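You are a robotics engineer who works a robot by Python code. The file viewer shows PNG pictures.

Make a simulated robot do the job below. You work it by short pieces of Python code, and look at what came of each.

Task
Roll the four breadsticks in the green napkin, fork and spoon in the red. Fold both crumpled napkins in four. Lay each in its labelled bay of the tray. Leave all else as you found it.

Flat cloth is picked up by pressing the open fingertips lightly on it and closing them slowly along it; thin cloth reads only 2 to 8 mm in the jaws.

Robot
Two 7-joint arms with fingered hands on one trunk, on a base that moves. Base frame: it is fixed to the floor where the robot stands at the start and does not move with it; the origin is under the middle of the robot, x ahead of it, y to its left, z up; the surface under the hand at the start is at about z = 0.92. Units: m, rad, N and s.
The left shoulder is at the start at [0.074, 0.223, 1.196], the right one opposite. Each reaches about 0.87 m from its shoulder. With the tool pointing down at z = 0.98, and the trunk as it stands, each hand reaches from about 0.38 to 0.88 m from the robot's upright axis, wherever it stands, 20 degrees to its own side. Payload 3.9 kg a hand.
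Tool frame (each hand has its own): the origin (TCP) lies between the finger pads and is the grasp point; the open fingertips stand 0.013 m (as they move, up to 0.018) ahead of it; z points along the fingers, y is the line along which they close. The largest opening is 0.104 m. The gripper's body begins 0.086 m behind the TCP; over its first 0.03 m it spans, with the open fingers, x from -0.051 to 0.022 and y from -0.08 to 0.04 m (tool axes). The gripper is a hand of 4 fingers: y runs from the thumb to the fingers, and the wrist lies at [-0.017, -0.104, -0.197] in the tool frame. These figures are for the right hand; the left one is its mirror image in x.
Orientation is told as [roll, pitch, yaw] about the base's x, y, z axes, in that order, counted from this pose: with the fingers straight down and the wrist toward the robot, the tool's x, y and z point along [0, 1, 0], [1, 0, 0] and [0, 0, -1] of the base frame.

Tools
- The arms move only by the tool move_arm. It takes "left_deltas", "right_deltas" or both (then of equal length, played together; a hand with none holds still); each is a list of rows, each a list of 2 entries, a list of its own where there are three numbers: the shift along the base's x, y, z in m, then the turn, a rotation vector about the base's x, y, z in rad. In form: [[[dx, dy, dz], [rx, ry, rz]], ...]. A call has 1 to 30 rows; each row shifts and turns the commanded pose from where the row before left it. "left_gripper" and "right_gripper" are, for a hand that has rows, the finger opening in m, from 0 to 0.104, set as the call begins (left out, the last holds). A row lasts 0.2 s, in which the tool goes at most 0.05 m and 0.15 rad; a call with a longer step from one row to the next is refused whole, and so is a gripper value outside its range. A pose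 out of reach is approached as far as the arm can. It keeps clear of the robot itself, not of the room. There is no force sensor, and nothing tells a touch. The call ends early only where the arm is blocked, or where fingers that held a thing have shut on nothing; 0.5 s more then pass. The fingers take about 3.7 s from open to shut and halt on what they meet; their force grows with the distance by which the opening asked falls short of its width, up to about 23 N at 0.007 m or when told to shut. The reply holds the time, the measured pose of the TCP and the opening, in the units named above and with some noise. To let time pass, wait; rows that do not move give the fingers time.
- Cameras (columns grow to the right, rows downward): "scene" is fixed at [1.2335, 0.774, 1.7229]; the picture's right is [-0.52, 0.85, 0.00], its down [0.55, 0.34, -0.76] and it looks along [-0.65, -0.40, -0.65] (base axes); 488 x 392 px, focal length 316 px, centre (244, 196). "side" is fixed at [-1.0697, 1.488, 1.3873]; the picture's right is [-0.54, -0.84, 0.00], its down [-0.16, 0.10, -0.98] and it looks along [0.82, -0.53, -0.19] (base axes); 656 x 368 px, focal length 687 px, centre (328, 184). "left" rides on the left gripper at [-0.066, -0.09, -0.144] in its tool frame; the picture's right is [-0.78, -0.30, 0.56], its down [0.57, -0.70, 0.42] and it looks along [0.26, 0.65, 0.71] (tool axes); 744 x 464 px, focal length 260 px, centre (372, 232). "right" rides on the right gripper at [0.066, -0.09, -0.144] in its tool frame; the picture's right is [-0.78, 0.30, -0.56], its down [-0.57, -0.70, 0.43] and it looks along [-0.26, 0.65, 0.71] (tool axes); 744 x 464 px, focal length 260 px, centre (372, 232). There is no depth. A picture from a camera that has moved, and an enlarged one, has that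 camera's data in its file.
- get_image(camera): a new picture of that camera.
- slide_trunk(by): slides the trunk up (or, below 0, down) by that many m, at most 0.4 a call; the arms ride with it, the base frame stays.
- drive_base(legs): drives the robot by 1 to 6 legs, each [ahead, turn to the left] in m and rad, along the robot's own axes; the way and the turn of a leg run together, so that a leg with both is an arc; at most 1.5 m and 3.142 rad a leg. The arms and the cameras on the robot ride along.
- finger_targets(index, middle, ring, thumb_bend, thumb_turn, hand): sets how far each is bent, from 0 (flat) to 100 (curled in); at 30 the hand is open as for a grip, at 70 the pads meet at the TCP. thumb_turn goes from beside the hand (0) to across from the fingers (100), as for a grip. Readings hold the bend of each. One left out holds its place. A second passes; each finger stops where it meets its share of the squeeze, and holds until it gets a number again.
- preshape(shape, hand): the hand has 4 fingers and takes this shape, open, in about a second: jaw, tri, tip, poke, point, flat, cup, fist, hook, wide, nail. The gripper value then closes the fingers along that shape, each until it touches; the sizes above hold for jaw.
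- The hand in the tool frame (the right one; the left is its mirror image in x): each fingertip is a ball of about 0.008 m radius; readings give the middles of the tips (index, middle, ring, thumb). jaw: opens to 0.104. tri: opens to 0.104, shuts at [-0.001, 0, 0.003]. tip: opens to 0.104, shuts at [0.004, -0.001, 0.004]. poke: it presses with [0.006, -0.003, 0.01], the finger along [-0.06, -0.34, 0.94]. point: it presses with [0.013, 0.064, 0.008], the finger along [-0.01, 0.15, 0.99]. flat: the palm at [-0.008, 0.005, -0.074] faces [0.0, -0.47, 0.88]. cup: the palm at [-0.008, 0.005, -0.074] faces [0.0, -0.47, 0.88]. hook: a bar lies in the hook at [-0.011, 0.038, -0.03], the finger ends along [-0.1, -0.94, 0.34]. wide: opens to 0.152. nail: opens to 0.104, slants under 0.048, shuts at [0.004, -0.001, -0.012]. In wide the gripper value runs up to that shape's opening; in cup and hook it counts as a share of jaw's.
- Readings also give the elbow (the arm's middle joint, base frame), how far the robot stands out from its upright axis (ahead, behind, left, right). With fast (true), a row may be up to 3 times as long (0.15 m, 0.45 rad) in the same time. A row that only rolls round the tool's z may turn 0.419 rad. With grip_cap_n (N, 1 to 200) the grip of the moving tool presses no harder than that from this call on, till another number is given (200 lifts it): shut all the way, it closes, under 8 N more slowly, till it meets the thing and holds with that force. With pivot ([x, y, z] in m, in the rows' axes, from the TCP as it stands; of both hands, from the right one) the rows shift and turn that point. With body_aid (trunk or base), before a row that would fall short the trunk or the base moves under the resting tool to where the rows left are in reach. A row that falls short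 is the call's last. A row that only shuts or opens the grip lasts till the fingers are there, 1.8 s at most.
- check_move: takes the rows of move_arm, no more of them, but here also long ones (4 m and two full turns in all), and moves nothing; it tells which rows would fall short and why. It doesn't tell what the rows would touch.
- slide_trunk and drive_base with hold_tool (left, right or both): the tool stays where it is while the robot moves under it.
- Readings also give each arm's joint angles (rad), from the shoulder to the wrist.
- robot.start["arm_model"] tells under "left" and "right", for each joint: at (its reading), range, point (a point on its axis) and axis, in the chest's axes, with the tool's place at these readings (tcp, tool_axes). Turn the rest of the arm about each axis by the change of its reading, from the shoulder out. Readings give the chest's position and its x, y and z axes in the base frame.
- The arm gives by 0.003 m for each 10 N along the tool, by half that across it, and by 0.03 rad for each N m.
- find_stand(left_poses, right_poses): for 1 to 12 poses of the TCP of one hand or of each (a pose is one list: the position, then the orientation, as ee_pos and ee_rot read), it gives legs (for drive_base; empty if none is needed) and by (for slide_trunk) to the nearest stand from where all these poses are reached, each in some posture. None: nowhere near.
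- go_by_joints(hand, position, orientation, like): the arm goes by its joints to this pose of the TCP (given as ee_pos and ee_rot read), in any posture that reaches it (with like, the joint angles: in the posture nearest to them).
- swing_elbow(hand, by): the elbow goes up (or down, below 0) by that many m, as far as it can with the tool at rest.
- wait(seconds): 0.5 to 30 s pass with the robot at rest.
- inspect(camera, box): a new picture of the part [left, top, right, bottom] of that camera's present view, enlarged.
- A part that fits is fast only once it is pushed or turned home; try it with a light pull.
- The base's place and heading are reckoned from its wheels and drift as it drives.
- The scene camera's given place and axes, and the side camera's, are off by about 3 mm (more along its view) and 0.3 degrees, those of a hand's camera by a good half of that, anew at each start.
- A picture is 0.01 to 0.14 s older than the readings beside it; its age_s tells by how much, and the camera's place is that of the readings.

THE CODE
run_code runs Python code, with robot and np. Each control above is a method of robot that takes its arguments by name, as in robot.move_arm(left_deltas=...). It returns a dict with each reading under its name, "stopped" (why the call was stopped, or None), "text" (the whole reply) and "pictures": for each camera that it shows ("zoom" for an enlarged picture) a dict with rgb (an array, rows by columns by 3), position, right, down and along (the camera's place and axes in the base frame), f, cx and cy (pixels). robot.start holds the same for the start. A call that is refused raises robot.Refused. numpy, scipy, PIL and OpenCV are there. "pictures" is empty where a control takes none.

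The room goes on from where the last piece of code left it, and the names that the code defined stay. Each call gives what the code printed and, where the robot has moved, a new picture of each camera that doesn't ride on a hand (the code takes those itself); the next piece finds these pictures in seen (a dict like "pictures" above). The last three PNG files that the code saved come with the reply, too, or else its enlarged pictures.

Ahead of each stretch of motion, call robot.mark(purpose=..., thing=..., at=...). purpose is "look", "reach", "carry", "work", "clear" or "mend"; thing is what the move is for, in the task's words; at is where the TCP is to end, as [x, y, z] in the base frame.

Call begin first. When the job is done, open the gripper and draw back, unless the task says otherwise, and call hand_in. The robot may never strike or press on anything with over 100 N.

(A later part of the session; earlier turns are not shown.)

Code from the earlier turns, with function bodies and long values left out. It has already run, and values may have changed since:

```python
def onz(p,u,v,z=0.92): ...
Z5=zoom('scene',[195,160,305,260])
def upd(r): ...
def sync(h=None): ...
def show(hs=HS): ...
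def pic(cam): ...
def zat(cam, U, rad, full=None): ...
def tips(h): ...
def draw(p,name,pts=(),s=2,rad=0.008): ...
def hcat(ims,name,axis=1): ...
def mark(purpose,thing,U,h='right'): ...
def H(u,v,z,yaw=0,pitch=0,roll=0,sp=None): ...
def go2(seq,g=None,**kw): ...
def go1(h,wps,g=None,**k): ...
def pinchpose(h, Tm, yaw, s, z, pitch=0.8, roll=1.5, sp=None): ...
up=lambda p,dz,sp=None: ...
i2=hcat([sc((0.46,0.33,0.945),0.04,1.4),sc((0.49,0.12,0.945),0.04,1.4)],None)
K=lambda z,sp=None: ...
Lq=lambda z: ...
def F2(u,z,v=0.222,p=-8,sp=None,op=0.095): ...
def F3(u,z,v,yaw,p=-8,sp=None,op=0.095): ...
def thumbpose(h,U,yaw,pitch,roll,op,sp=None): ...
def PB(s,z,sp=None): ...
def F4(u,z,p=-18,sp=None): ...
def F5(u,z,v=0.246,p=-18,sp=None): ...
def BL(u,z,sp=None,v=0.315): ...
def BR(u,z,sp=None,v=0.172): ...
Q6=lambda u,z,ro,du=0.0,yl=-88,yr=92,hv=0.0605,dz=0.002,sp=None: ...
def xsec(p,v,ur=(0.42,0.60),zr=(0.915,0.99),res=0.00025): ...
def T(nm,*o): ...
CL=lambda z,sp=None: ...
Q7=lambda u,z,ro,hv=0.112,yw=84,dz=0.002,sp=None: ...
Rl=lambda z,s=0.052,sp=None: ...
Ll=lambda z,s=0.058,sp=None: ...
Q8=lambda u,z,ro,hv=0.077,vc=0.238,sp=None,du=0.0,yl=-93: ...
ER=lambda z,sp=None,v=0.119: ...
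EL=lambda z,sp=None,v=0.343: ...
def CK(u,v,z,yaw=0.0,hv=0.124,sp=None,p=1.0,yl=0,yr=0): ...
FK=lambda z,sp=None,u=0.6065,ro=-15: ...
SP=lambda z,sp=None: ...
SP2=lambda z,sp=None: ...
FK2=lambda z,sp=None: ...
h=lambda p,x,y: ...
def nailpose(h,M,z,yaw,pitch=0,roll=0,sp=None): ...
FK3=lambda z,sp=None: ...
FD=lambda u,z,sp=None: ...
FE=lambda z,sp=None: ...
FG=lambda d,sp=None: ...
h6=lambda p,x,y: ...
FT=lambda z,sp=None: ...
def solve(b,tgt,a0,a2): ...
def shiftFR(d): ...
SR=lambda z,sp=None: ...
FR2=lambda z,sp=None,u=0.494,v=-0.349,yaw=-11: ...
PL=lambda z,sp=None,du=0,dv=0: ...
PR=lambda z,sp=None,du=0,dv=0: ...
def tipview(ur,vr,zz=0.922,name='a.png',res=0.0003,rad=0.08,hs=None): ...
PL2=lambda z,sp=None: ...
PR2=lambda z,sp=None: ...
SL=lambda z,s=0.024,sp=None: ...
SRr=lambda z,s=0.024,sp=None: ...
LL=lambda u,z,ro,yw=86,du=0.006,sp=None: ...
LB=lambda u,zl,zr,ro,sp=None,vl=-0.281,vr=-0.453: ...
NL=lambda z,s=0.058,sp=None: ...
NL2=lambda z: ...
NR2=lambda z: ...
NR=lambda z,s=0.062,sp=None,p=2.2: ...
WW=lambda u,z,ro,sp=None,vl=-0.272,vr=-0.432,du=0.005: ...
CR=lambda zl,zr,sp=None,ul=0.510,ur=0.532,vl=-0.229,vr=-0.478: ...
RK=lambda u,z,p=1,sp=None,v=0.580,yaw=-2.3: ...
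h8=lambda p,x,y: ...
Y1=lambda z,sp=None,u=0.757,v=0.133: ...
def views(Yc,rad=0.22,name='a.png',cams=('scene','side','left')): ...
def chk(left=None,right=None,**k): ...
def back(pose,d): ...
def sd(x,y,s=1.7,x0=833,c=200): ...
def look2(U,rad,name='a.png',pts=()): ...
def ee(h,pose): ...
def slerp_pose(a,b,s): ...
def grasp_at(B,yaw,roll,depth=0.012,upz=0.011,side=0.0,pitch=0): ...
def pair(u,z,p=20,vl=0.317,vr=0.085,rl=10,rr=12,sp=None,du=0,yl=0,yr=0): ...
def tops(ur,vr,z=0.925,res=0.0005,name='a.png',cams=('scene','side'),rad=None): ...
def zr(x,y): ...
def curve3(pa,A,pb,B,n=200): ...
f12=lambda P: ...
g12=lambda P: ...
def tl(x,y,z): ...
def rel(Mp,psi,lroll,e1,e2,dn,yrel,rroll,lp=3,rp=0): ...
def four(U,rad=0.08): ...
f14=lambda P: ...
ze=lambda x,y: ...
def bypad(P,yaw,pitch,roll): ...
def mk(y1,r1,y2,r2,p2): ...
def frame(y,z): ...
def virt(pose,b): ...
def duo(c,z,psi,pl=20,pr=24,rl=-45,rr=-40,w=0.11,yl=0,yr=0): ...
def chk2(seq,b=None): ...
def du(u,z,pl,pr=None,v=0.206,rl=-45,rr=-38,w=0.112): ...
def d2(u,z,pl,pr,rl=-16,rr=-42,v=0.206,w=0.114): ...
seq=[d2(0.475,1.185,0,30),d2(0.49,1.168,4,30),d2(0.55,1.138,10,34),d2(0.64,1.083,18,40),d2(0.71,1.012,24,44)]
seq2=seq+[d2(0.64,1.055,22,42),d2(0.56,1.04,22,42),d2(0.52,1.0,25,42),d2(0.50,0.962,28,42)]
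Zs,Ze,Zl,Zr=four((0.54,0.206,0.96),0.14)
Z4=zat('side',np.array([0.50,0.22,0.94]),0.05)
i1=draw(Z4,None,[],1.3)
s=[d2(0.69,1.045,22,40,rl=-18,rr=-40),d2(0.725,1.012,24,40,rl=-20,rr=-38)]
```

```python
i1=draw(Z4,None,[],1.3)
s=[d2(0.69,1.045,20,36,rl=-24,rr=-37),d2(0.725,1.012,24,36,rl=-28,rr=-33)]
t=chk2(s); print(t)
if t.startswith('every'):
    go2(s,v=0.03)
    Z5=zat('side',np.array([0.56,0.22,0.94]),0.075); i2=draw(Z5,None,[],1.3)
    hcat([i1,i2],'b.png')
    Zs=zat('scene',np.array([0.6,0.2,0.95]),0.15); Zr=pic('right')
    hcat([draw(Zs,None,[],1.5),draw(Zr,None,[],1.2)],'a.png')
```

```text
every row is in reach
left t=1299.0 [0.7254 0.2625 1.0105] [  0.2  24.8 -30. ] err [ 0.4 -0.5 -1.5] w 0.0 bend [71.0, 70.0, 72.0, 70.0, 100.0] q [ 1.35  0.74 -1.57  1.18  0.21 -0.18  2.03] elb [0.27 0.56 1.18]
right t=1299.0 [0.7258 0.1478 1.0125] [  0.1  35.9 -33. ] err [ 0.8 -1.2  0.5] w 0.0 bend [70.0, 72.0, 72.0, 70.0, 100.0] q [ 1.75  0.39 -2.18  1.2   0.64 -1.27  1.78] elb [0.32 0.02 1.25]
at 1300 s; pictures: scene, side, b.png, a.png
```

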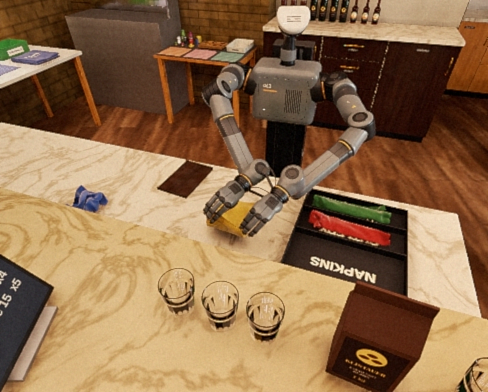

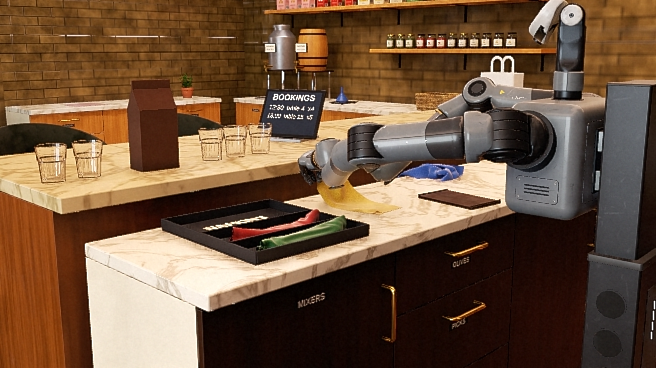

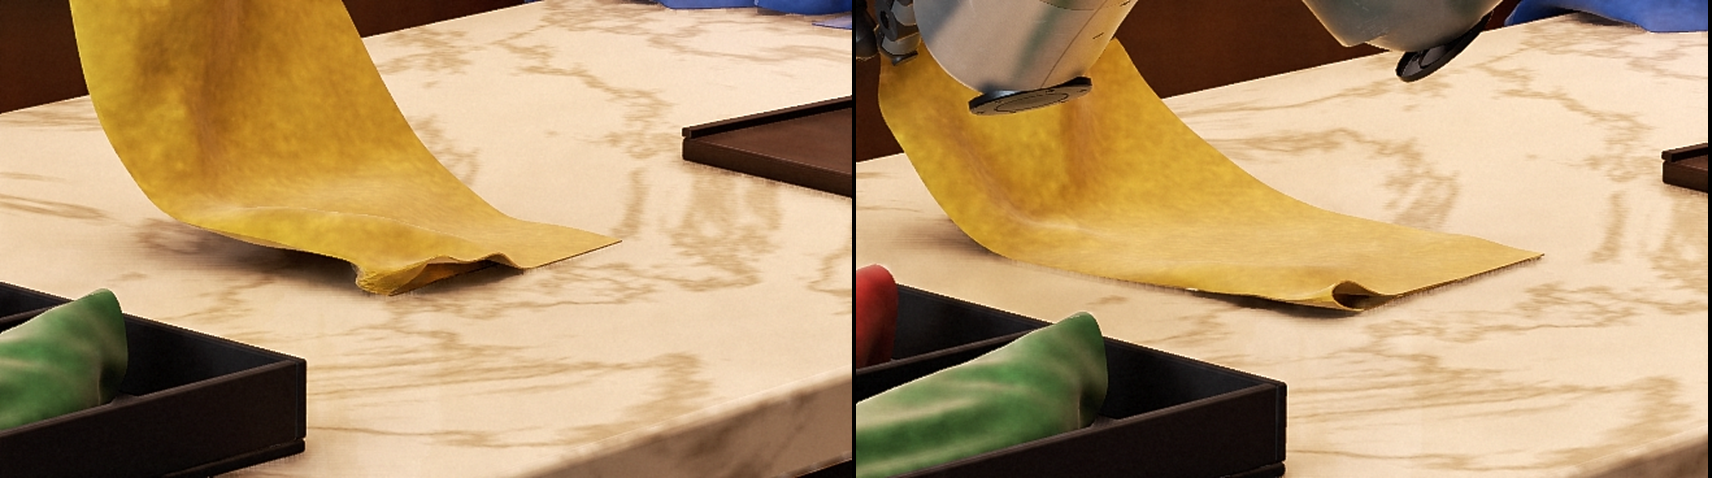

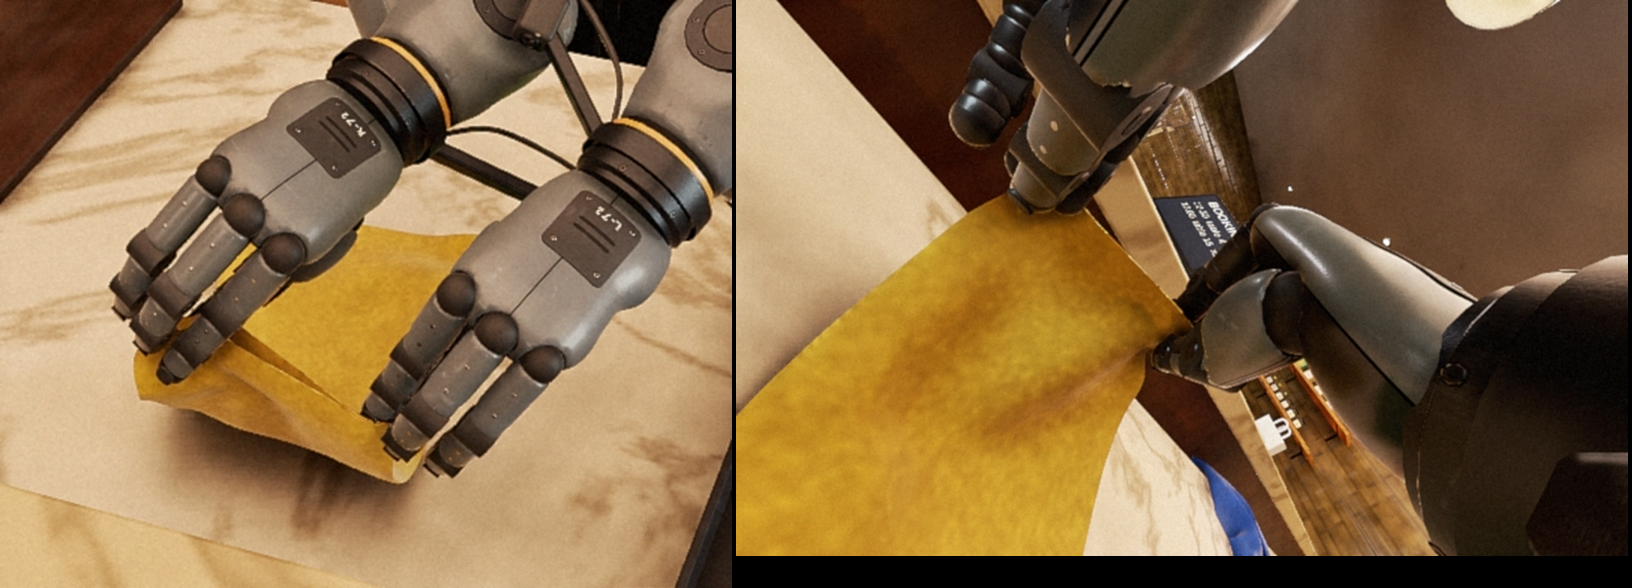

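```python
for nm,x,y,z in [('right corner',1543,256,0.923),('fold corner bottom',1360,310,0.921),('fold loop',1335,297,0.927),('left edge',1200,291,0.922),('left edge2',1100,279,0.923),('right edge',1400,225,0.923)]:
    print(nm,np.round(onz(Z5,(x-856)/1.3,y/1.3,z),4))
print(tips('left').round(3)); print(tips('right').round(3))
```

```text
right corner [0.5179 0.1175 0.923 ]
fold corner bottom [0.5158 0.2269 0.921 ]
fold loop [0.5194 0.2368 0.927 ]
left edge [0.5747 0.2497 0.922 ]
left edge2 [0.6114 0.2651 0.923 ]
right edge [0.5911 0.1154 0.923 ]
[[0.724 0.256 1.012]
 [0.733 0.27  1.003]
 [0.731 0.288 0.996]
 [0.721 0.262 1.004]]
[[0.732 0.152 1.008]
 [0.724 0.137 1.014]
 [0.717 0.123 1.025]
 [0.718 0.146 1.003]]
at 1300 s; pictures: none, as the robot has not moved
```

```python
def camz(P,h):
    c=np.array([0.066 if h=='right' else -0.066,-0.09,-0.144]); w=np.array([-0.017 if h=='right' else 0.017,-0.104,-0.197])
    return (np.array(P[0])+P[1]@c).round(3),(np.array(P[0])+P[1]@w).round(3)
for (pl,pr,rl,rr) in [(28,32,-25,-25),(30,30,-28,-25),(30,34,-22,-22),(25,32,-25,-28)]:
    s=[d2(0.68,1.036,24,35,rl=-28,rr=-32,v=0.203),d2(0.62,1.038,25,34,rl=-27,rr=-30,v=0.198),d2(0.572,1.012,pl,pr,rl=rl,rr=rr,v=0.193),d2(0.547,0.978,pl,pr,rl=rl,rr=rr,v=0.19),d2(0.535,0.953,pl,pr,rl=rl,rr=rr,v=0.188)]
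    print(pl,pr,rl,rr,chk2(s),camz(s[-1][1],'right'),camz(s[-1][0],'left'))
```

```text
28 32 -25 -25 every row is in reach (array([0.404, 0.252, 0.992]), array([0.348, 0.199, 1.055])) (array([0.381, 0.246, 1.051]), array([0.363, 0.344, 1.055]))
30 30 -28 -25 every row is in reach (array([0.406, 0.252, 0.997]), array([0.352, 0.199, 1.062])) (array([0.378, 0.254, 1.045]), array([0.362, 0.352, 1.045]))
30 34 -22 -22 every row is in reach (array([0.4  , 0.246, 0.993]), array([0.343, 0.189, 1.052])) (array([0.378, 0.238, 1.045]), array([0.357, 0.335, 1.054]))
25 32 -25 -28 every row is in reach (array([0.408, 0.257, 0.987]), array([0.35 , 0.208, 1.052])) (array([0.386, 0.246, 1.059]), array([0.368, 0.344, 1.064]))
at 1301 s; pictures: scene, side
```

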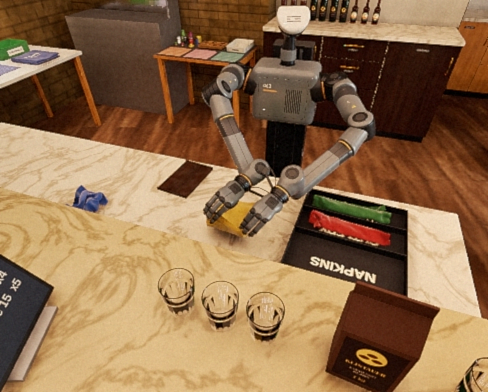

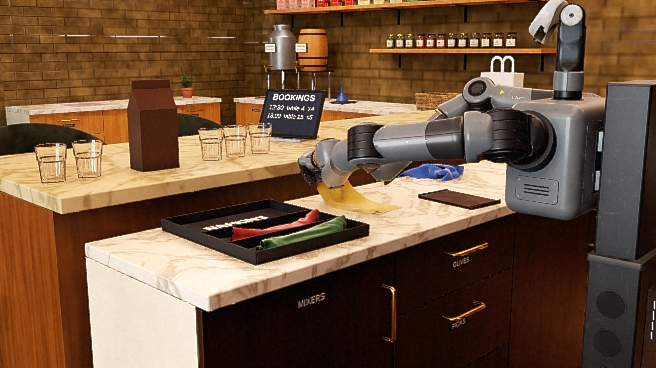

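```python
pl,pr,rl,rr=28,32,-25,-26
s=[d2(0.68,1.036,24,35,rl=-28,rr=-32,v=0.203),d2(0.62,1.038,25,34,rl=-27,rr=-30,v=0.198),d2(0.575,1.012,pl,pr,rl=rl,rr=rr,v=0.193),d2(0.552,0.978,pl,pr,rl=rl,rr=rr,v=0.19)]
mark('work','yellow napkin',(0.537,0.245,0.955),'left')
go2(s,v=0.028)
Z5=zat('side',np.array([0.57,0.2,0.95]),0.075); Zs=zat('scene',np.array([0.58,0.19,0.94]),0.12)
hcat([draw(Zs,None,[],1.5),draw(Z5,None,[],1.4)],'a.png')
```

```text
left t=1304.2 [0.554  0.2443 0.9773] [ -0.3  28.7 -27.3] err [ 2.  -2.7 -0.7] w 0.0 bend [71.0, 70.0, 72.0, 70.0, 100.0] q [ 0.3   0.27 -0.5   1.94  0.07 -0.84  0.78] elb [0.1  0.5  0.93]
right t=1304.2 [0.5531 0.1347 0.9793] [  0.1  32.1 -26.1] err [1.1 1.7 1.3] w 0.0 bend [70.0, 72.0, 72.0, 70.0, 100.0] q [ 1.85  0.69 -2.17  2.01  0.52 -1.58  2.08] elb [ 0.3  -0.05  1.3 ]
at 1304 s; pictures: scene, side, a.png
```

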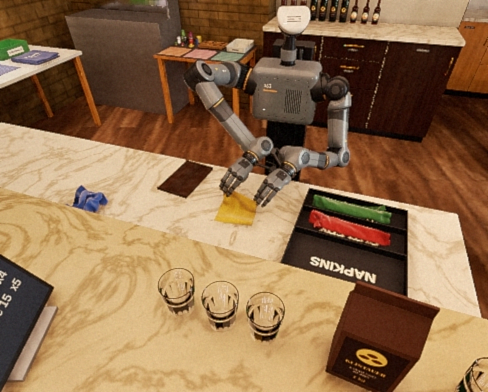

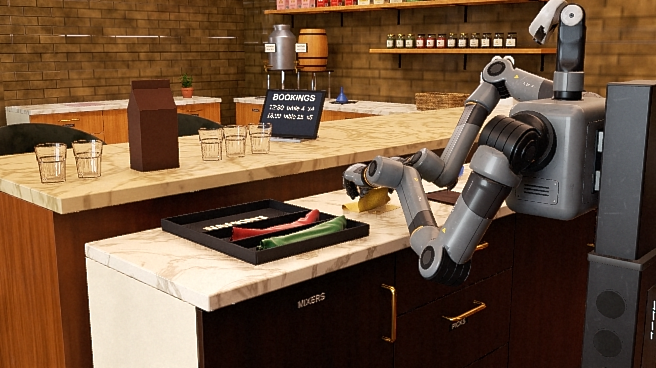

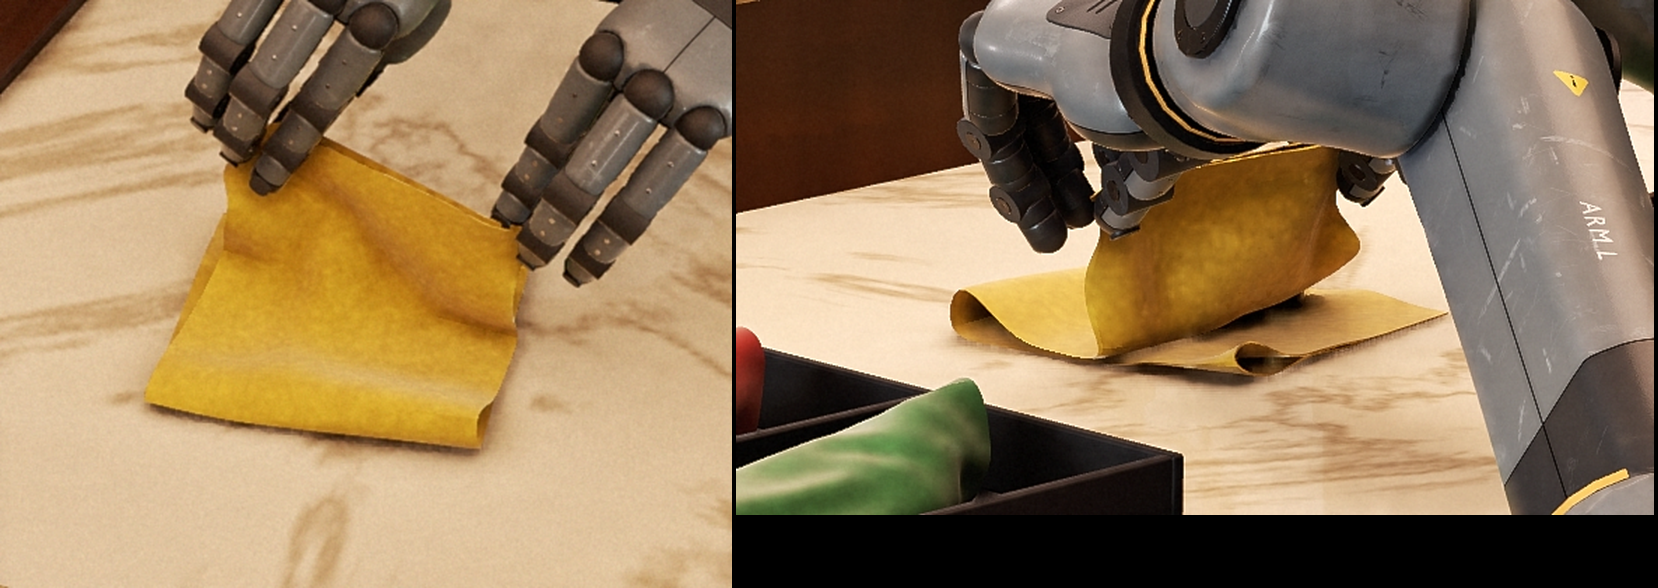

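```python
for nm,x,y,z in [('fold far',950,318,0.93),('touch',1095,357,0.925),('rc',1445,313,0.923),('fc',1275,372,0.921)]:
    print(nm,np.round(onz(Z5,(x-736)/1.4,y/1.4,z),4))
for nm,x,y,z in [('fold R',148,398,0.932),('fold L',480,445,0.93)]:
    print(nm,np.round(onz(Zs,x/1.5,y/1.5,z),4))
s=[d2(0.54,0.961,30,34,rl=-23,rr=-24,v=0.188),d2(0.532,0.952,31,35,rl=-22,rr=-23,v=0.187)]
print(chk2(s))
go2(s,v=0.02)
Z5=zat('side',np.array([0.57,0.2,0.95]),0.075); Zs=zat('scene',np.array([0.58,0.19,0.94]),0.12)
hcat([draw(Zs,None,[],1.5),draw(Z5,None,[],1.4)],'a.png')
hcat([draw(pic('left'),None,[],1.2),draw(pic('right'),None,[],1.2)],'b.png')
print(tips('left').round(3)); print(tips('right').round(3))
```

```text
fold far [0.6242 0.268  0.93  ]
touch [0.5632 0.2597 0.925 ]
rc [0.5258 0.1156 0.923 ]
fc [0.5161 0.2198 0.921 ]
fold R [0.6562 0.1255 0.932 ]
fold L [0.6365 0.2581 0.93  ]
every row is in reach
left t=1305.2 [0.5343 0.242  0.9508] [ -0.2  31.5 -24.3] err [ 2.3 -2.  -1.2] w 0.0 bend [71.0, 70.0, 72.0, 70.0, 100.0] q [ 0.19  0.23 -0.55  1.95 -0.1  -0.77  0.79] elb [0.07 0.49 0.92]
right t=1305.2 [0.5341 0.1325 0.9534] [  0.1  35.1 -22.8] err [2.1 2.5 1.4] w 0.0 bend [70.0, 72.0, 72.0, 70.0, 100.0] q [ 1.78  0.69 -2.22  2.05  0.39 -1.63  2.2 ] elb [ 0.31 -0.06  1.28]
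[[0.531 0.236 0.951]
 [0.544 0.249 0.944]
 [0.54  0.269 0.94 ]
 [0.531 0.244 0.944]]
[[0.54  0.138 0.95 ]
 [0.533 0.121 0.954]
 [0.528 0.106 0.963]
 [0.527 0.131 0.945]]
at 1305 s; pictures: scene, side, a.png, b.png
```

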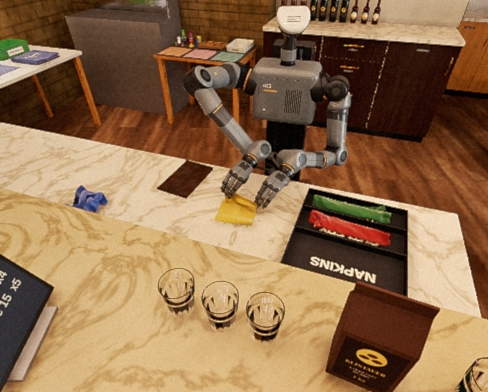

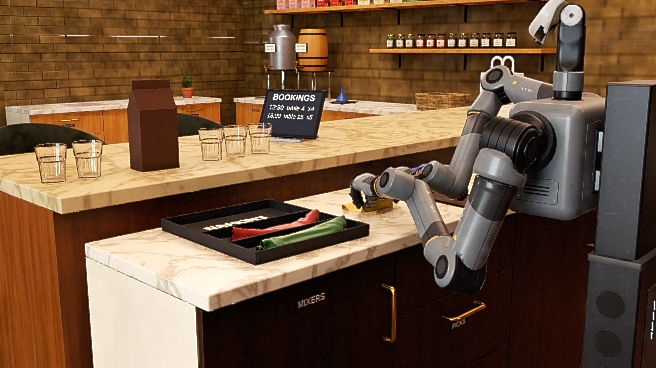

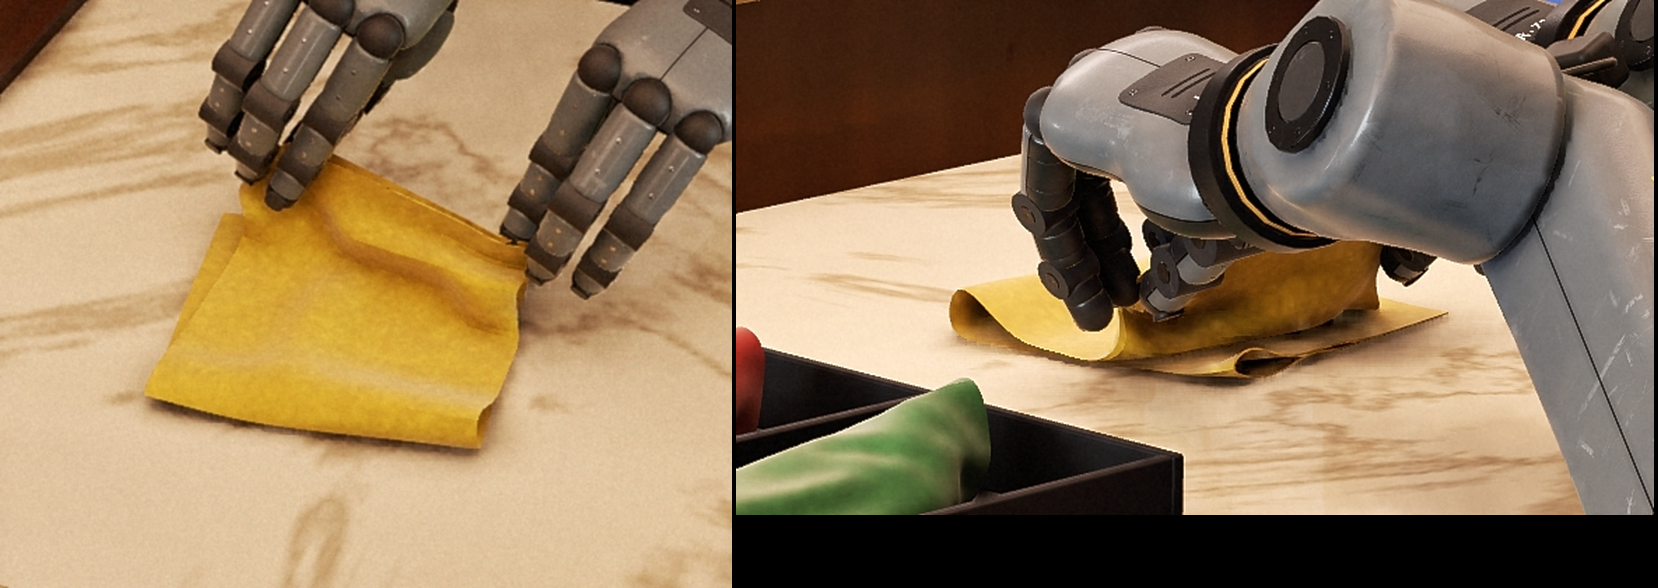

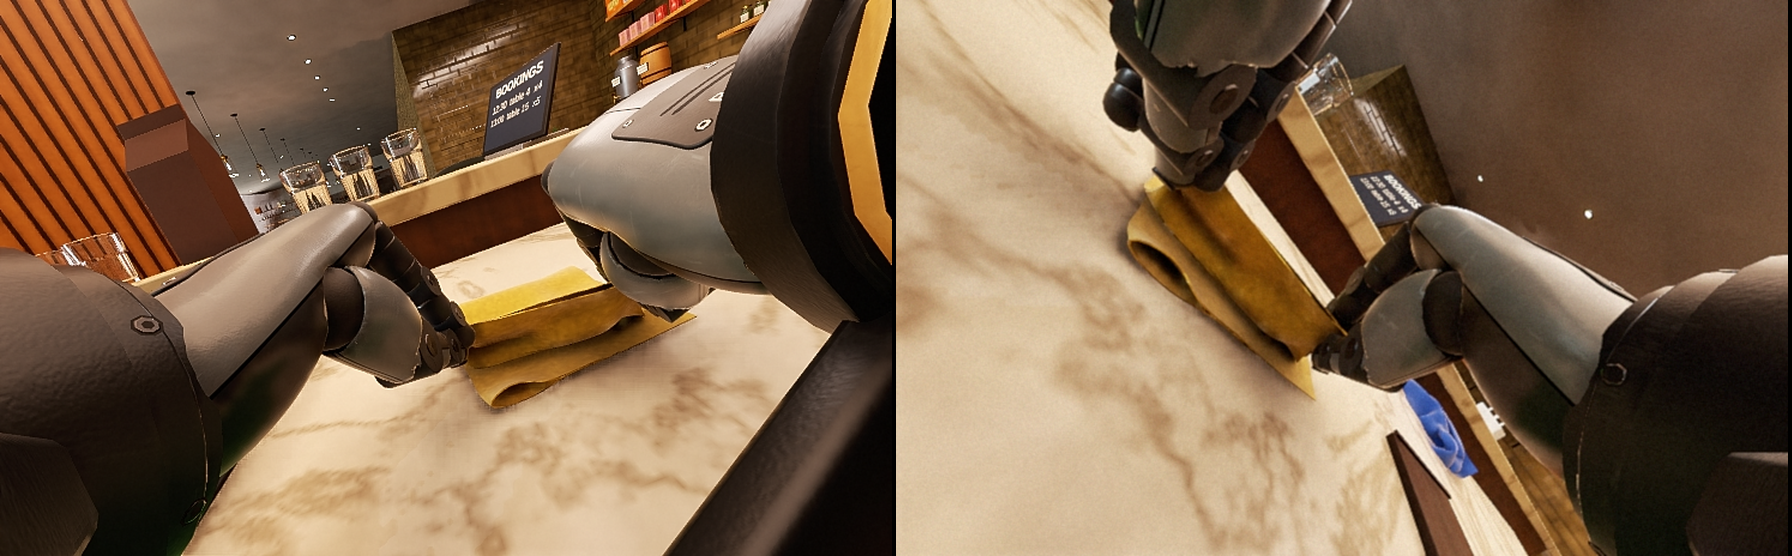

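```python
mark('clear','yellow napkin',(0.49,0.245,1.0),'left')
s=[d2(0.528,0.954,31,35,rl=-22,rr=-23,v=0.187)]
go2(s,g=0.026,n=4)
s=[d2(0.503,0.958,31,35,rl=-22,rr=-23,v=0.187),d2(0.485,0.985,27,30,rl=-20,rr=-20,v=0.187,w=0.13),(H(0.52,0.25,1.04,0,12,-12),H(0.50,0.06,1.08,-5,22,-10))]
print(chk2(s))
go2(s,v=0.03)
Z=tops((0.47,0.70),(0.06,0.32))
```

```text
left t=1307.4 [0.5296 0.2428 0.9542] [ -0.2  31.9 -24. ] err [ 1.6 -1.2  0.2] w 0.0268 bend [60.0, 60.0, 60.0, 60.0, 100.0] q [ 0.18  0.24 -0.55  1.97 -0.12 -0.77  0.8 ] elb [0.07 0.49 0.92]
right t=1307.4 [0.5297 0.1283 0.9539] [ -0.  35. -23.] err [ 1.7 -1.7 -0.1] w 0.0262 bend [60.0, 60.0, 60.0, 60.0, 100.0] q [ 1.78  0.7  -2.22  2.07  0.39 -1.64  2.2 ] elb [ 0.31 -0.06  1.28]
every row is in reach
left t=1309.2 [0.5221 0.2491 1.0407] [ -0.2  12.8 -14. ] err [ 2.1 -0.9  0.7] w 0.0268 bend [60.0, 60.0, 60.0, 60.0, 100.0] q [ 0.58  0.24 -0.49  2.02  0.15 -1.53  0.8 ] elb [0.18 0.48 0.97]
right t=1309.2 [0.5012 0.0584 1.0805] [ -4.6  21.9 -10.1] err [ 1.2 -1.6  0.5] w 0.026 bend [60.0, 60.0, 60.0, 60.0, 100.0] q [ 2.07  1.34 -2.14  2.42  0.61 -1.29  1.87] elb [ 0.19 -0.2   1.36]
at 1309 s; pictures: scene, side, a.png
```

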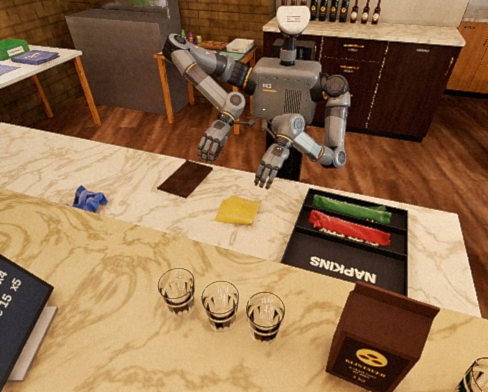

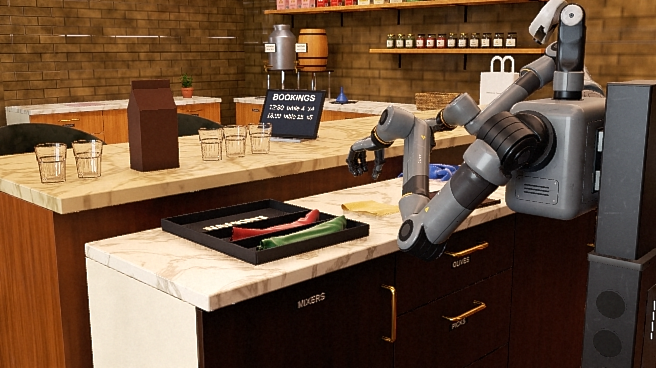

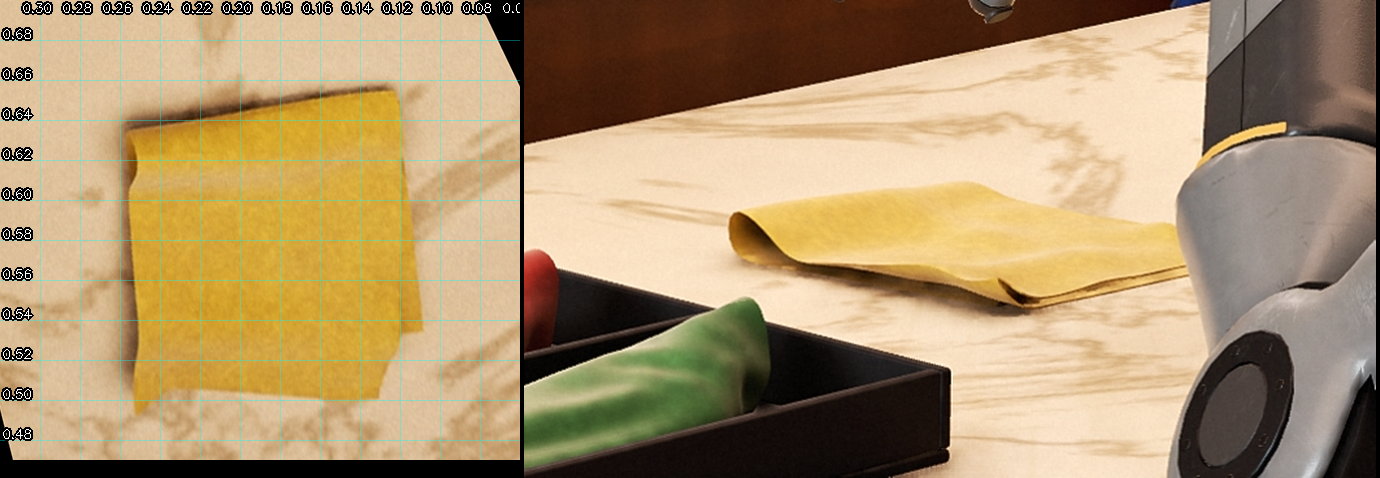

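```python
mark('reach','yellow napkin',(0.636,0.187,0.932),'left')
r=robot.swing_elbow(hand='left',by=0.28); upd(r); sync(); show()
P=pinchpose('left',(0.607,0.183),5,0.060,0.9325,pitch=-1.0,roll=1.5)
print(chk(left=[up(P,0.05),up(P,0.012),P,up(P,0.12),H(0.77,0.5,1.075,0,15,0),H(0.765,0.665,1.06,10,20,0),H(0.68,0.67,0.965,5,20,0)],v=0.048,w=0.145))
go1('left',[up(P,0.05),up(P,0.022)],g=0.044)
Zs,Ze,Zl,Zr=four((0.62,0.187,0.94),0.06)
print(tips('left').round(4))
```

```text
left t=1311.4 [0.5223 0.2492 1.04  ] [ -0.   13.  -14.1] err [0. 0. 0.] w 0.0268 bend [60.0, 60.0, 60.0, 60.0, 100.0] q [ 1.48  1.12 -1.55  2.14  0.62 -0.96  1.78] elb [0.22 0.63 1.25]
right t=1311.4 [0.5014 0.0585 1.08  ] [ -4.7  22.  -10.2] err [0. 0. 0.] w 0.026 bend [60.0, 60.0, 60.0, 60.0, 100.0] q [ 2.06  1.34 -2.14  2.42  0.61 -1.29  1.87] elb [ 0.19 -0.2   1.36]
every row is in reach
left fingertips at the last pose, as now bent (base frame): [[0.53, 0.802, 0.974], [0.524, 0.821, 0.974], [0.517, 0.84, 0.977], [0.488, 0.798, 0.96]]
left t=1312.9 [0.6363 0.1862 0.9543] [ 4.9 -1.3 -1.4] err [-0.6  0.6 -0.2] w 0.0435 bend [53.0, 53.0, 53.0, 54.0, 100.0] q [ 1.58  0.45 -1.62  1.25  1.09 -1.04  1.4 ] elb [0.3  0.46 1.22]
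[[0.667  0.1789 0.9498]
 [0.665  0.1997 0.9494]
 [0.6639 0.2196 0.9524]
 [0.6058 0.1847 0.9522]]
at 1313 s; pictures: scene, side, b.png, a.png
```

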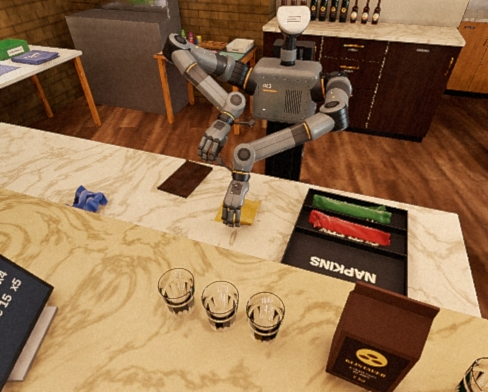

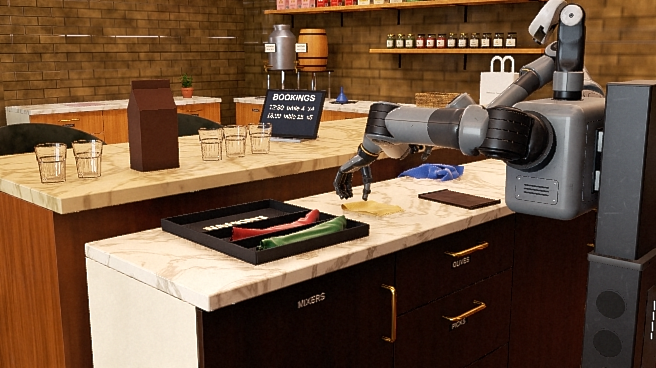

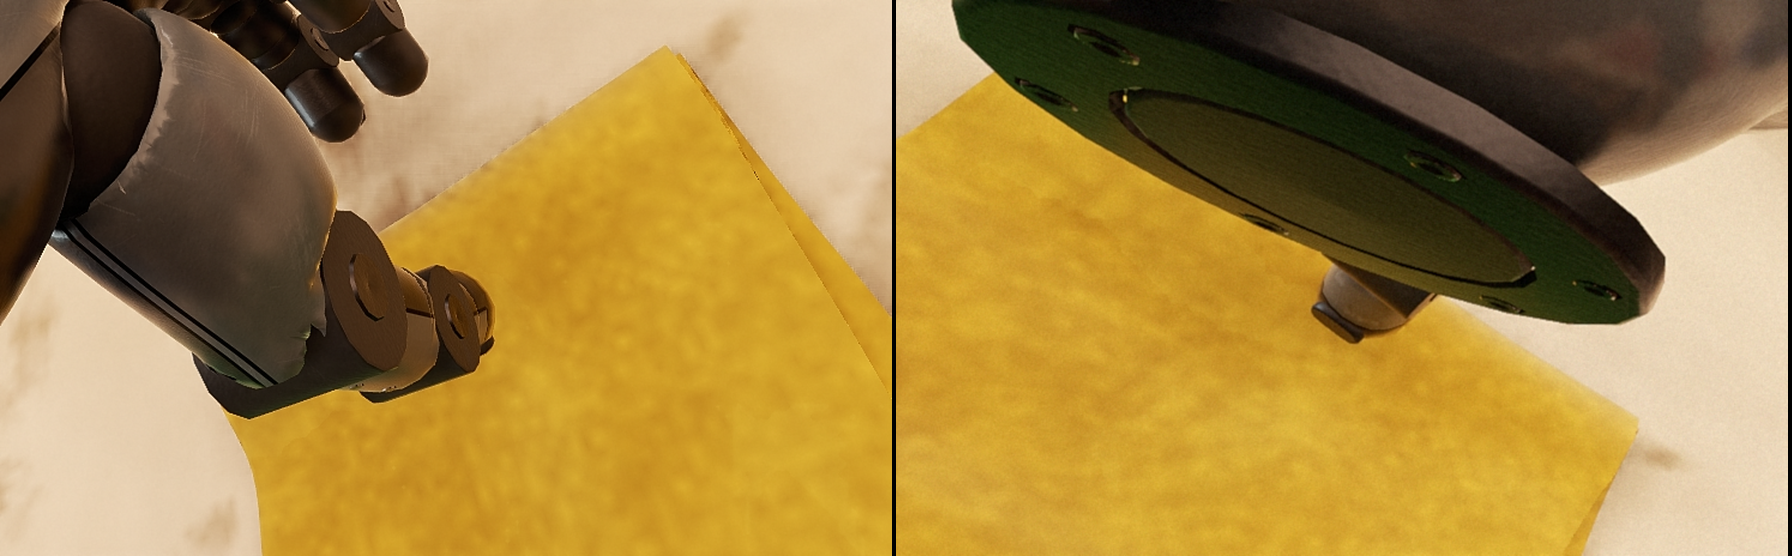

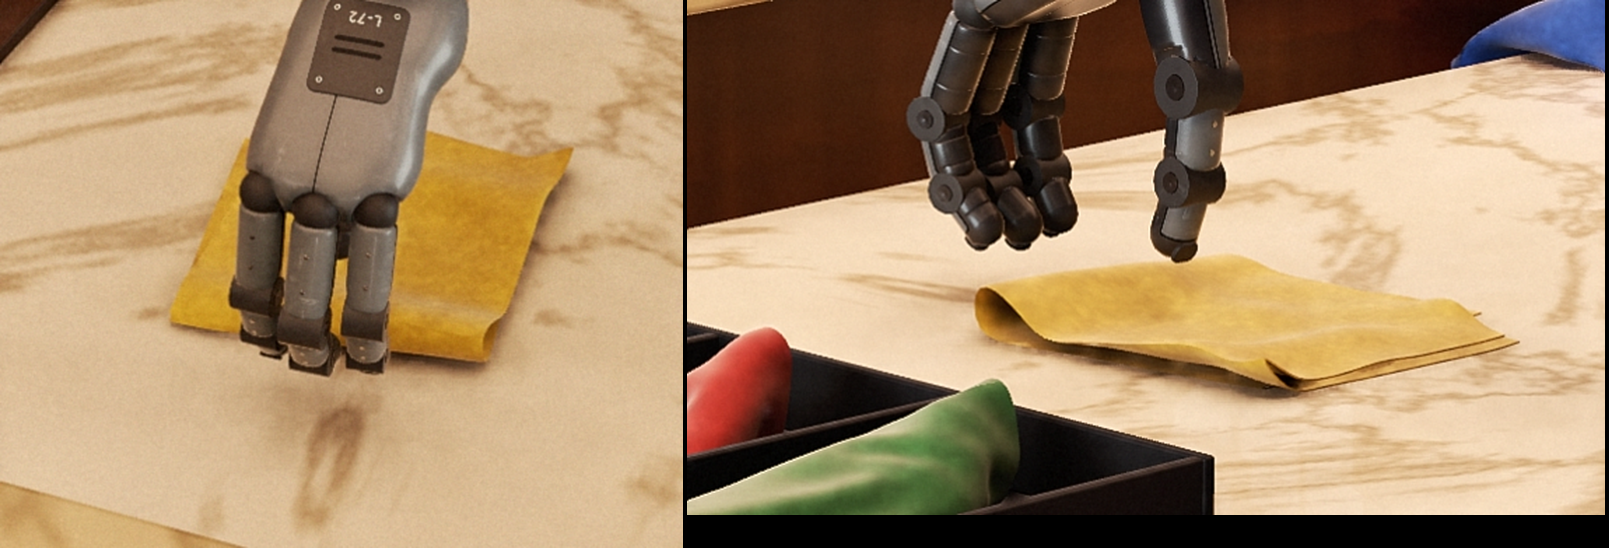

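```python
go1('left',[up(P,0.008),P],v=0.014)
print(tips('left').round(4))
go1('left',[P],g=0.0,n=8,grip_cap_n=20)
show()
Z5=zat('side',np.array([0.6,0.2,0.95]),0.055); i1=draw(Z5,None,[],1.3)
mark('carry','yellow napkin',(0.63,0.187,0.97),'left')
go1('left',[H(0.628,0.187,0.965,5,0,-1.5)],v=0.015)
Z5=zat('side',np.array([0.6,0.2,0.95]),0.055); i2=draw(Z5,None,[],1.3)
hcat([i1,i2],'a.png')
Zs=zat('scene',np.array([0.6,0.19,0.94]),0.1); hcat([draw(Zs,None,[],1.4),draw(pic('left'),None,[],1.2)],'b.png')
```

```text
left t=1313.8 [0.6373 0.185  0.936 ] [ 4.9 -1.  -1.4] err [ 0.4 -0.7  3.5] w 0.0439 bend [53.0, 54.0, 53.0, 54.0, 100.0] q [ 1.56  0.42 -1.65  1.23  1.07 -1.01  1.42] elb [0.3  0.45 1.21]
[[0.668  0.1789 0.9315]
 [0.6659 0.1987 0.9327]
 [0.6649 0.2183 0.9342]
 [0.6067 0.1835 0.9337]]
left t=1317.9 [0.6373 0.1853 0.9367] [ 4.9 -1.1 -1.5] err [ 0.4 -0.4  4.2] w 0.0 bend [71.0, 71.0, 72.0, 67.0, 100.0] q [ 1.56  0.43 -1.65  1.23  1.08 -1.01  1.42] elb [0.3  0.45 1.21]
left t=1317.9 [0.6373 0.1853 0.9367] [ 4.9 -1.1 -1.5] err [ 0.4 -0.4  4.2] w 0.0 bend [71.0, 71.0, 72.0, 67.0, 100.0] q [ 1.56  0.43 -1.65  1.23  1.08 -1.01  1.42] elb [0.3  0.45 1.21]
right t=1317.9 [0.5009 0.0578 1.0807] [ -4.7  22.  -10.2] err [-0.5 -0.7  0.7] w 0.026 bend [60.0, 60.0, 60.0, 60.0, 100.0] q [ 2.06  1.34 -2.14  2.42  0.6  -1.29  1.87] elb [ 0.19 -0.2   1.36]
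left t=1319.0 [0.6274 0.1868 0.9648] [ 4.9 -0.5 -1.3] err [-0.6 -0.2 -0.2] w 0.0 bend [70.0, 71.0, 72.0, 68.0, 100.0] q [ 1.59  0.49 -1.62  1.34  1.07 -1.06  1.44] elb [0.3  0.47 1.23]
at 1319 s; pictures: scene, side, a.png, b.png
```

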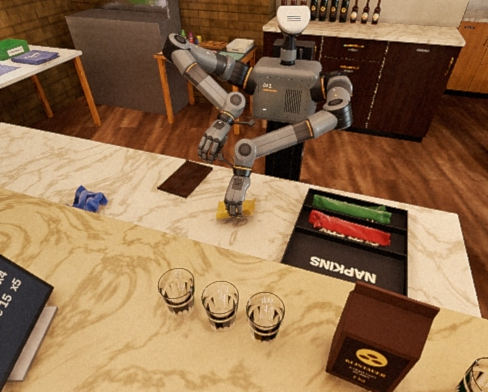

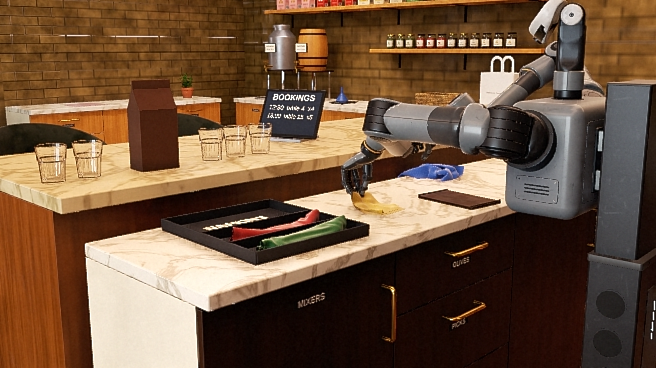

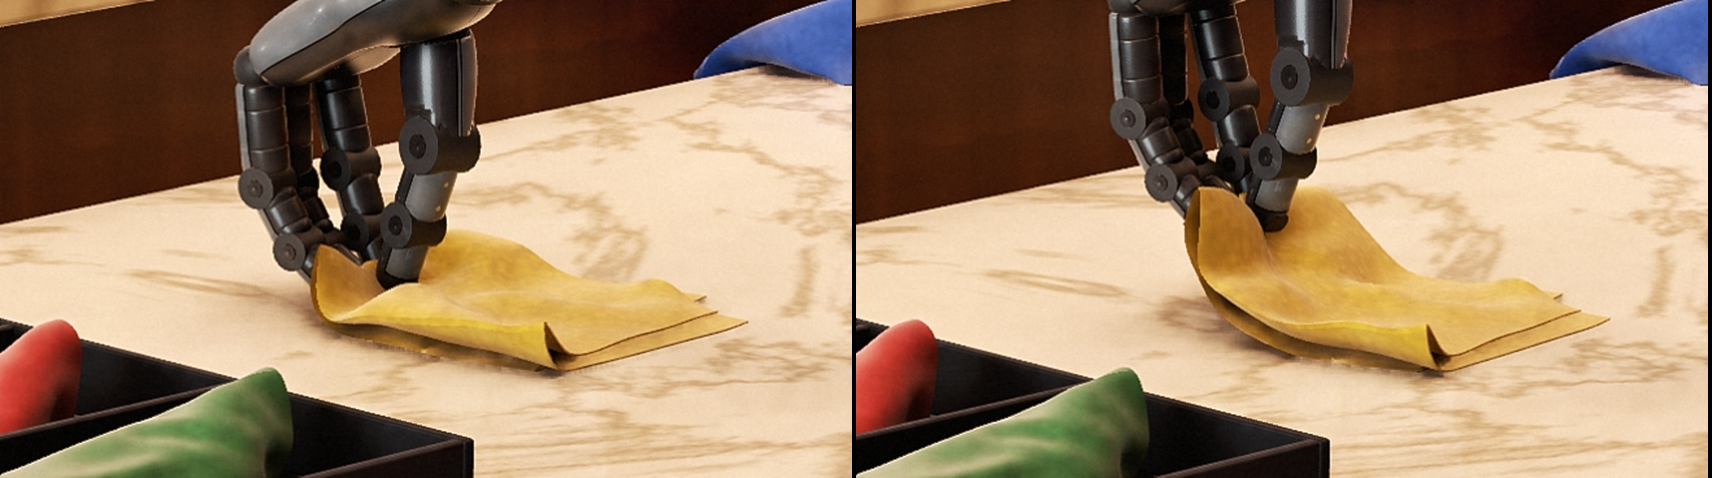

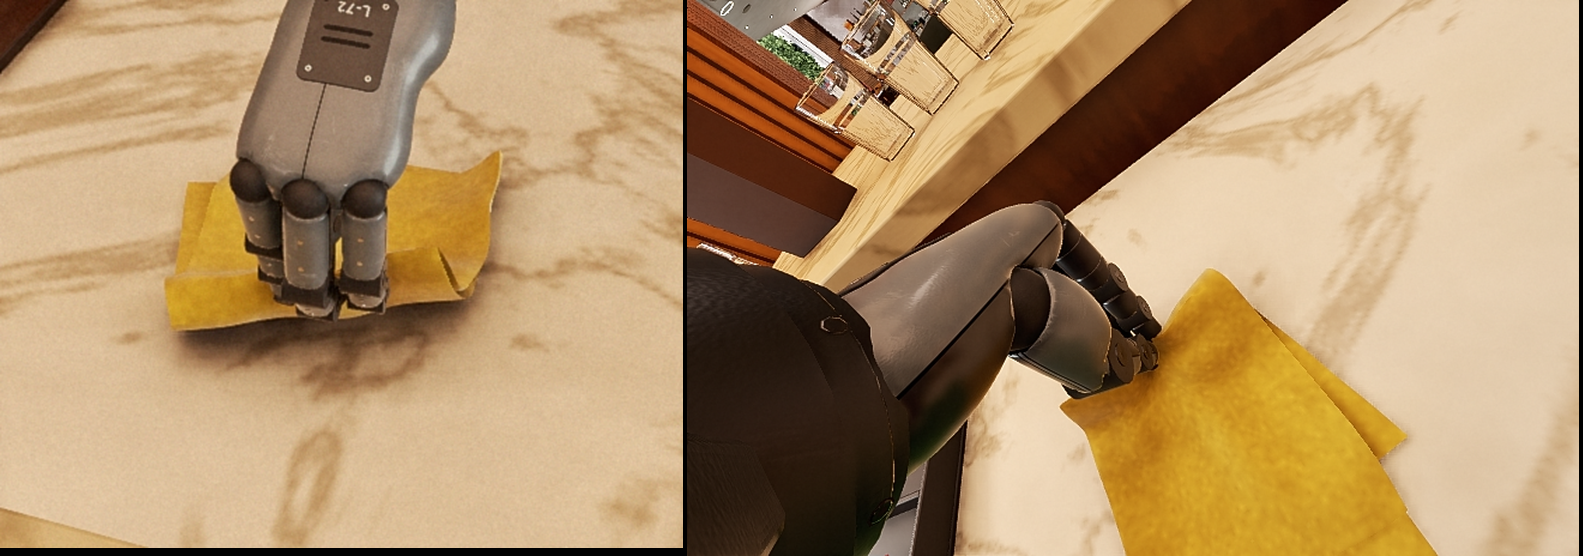

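```python
mark('carry','yellow napkin',(0.70,0.33,1.09),'left')
go1('left',[H(0.605,0.19,1.02,5,2,-1.5),H(0.60,0.21,1.07,4,4,0),H(0.66,0.30,1.09,0,8,0)],v=0.028)
Zs,Ze,Zl,Zr=four((0.66,0.30,1.03),0.09)
```

```text
left t=1321.1 [0.659  0.3002 1.0904] [-0.   7.8  0.2] err [-1.   0.2  0.4] w 0.0 bend [70.0, 71.0, 72.0, 68.0, 100.0] q [ 1.69  0.85 -1.55  1.51  1.11 -1.    1.19] elb [0.27 0.55 1.28]
at 1322 s; pictures: scene, side, b.png, a.png
```

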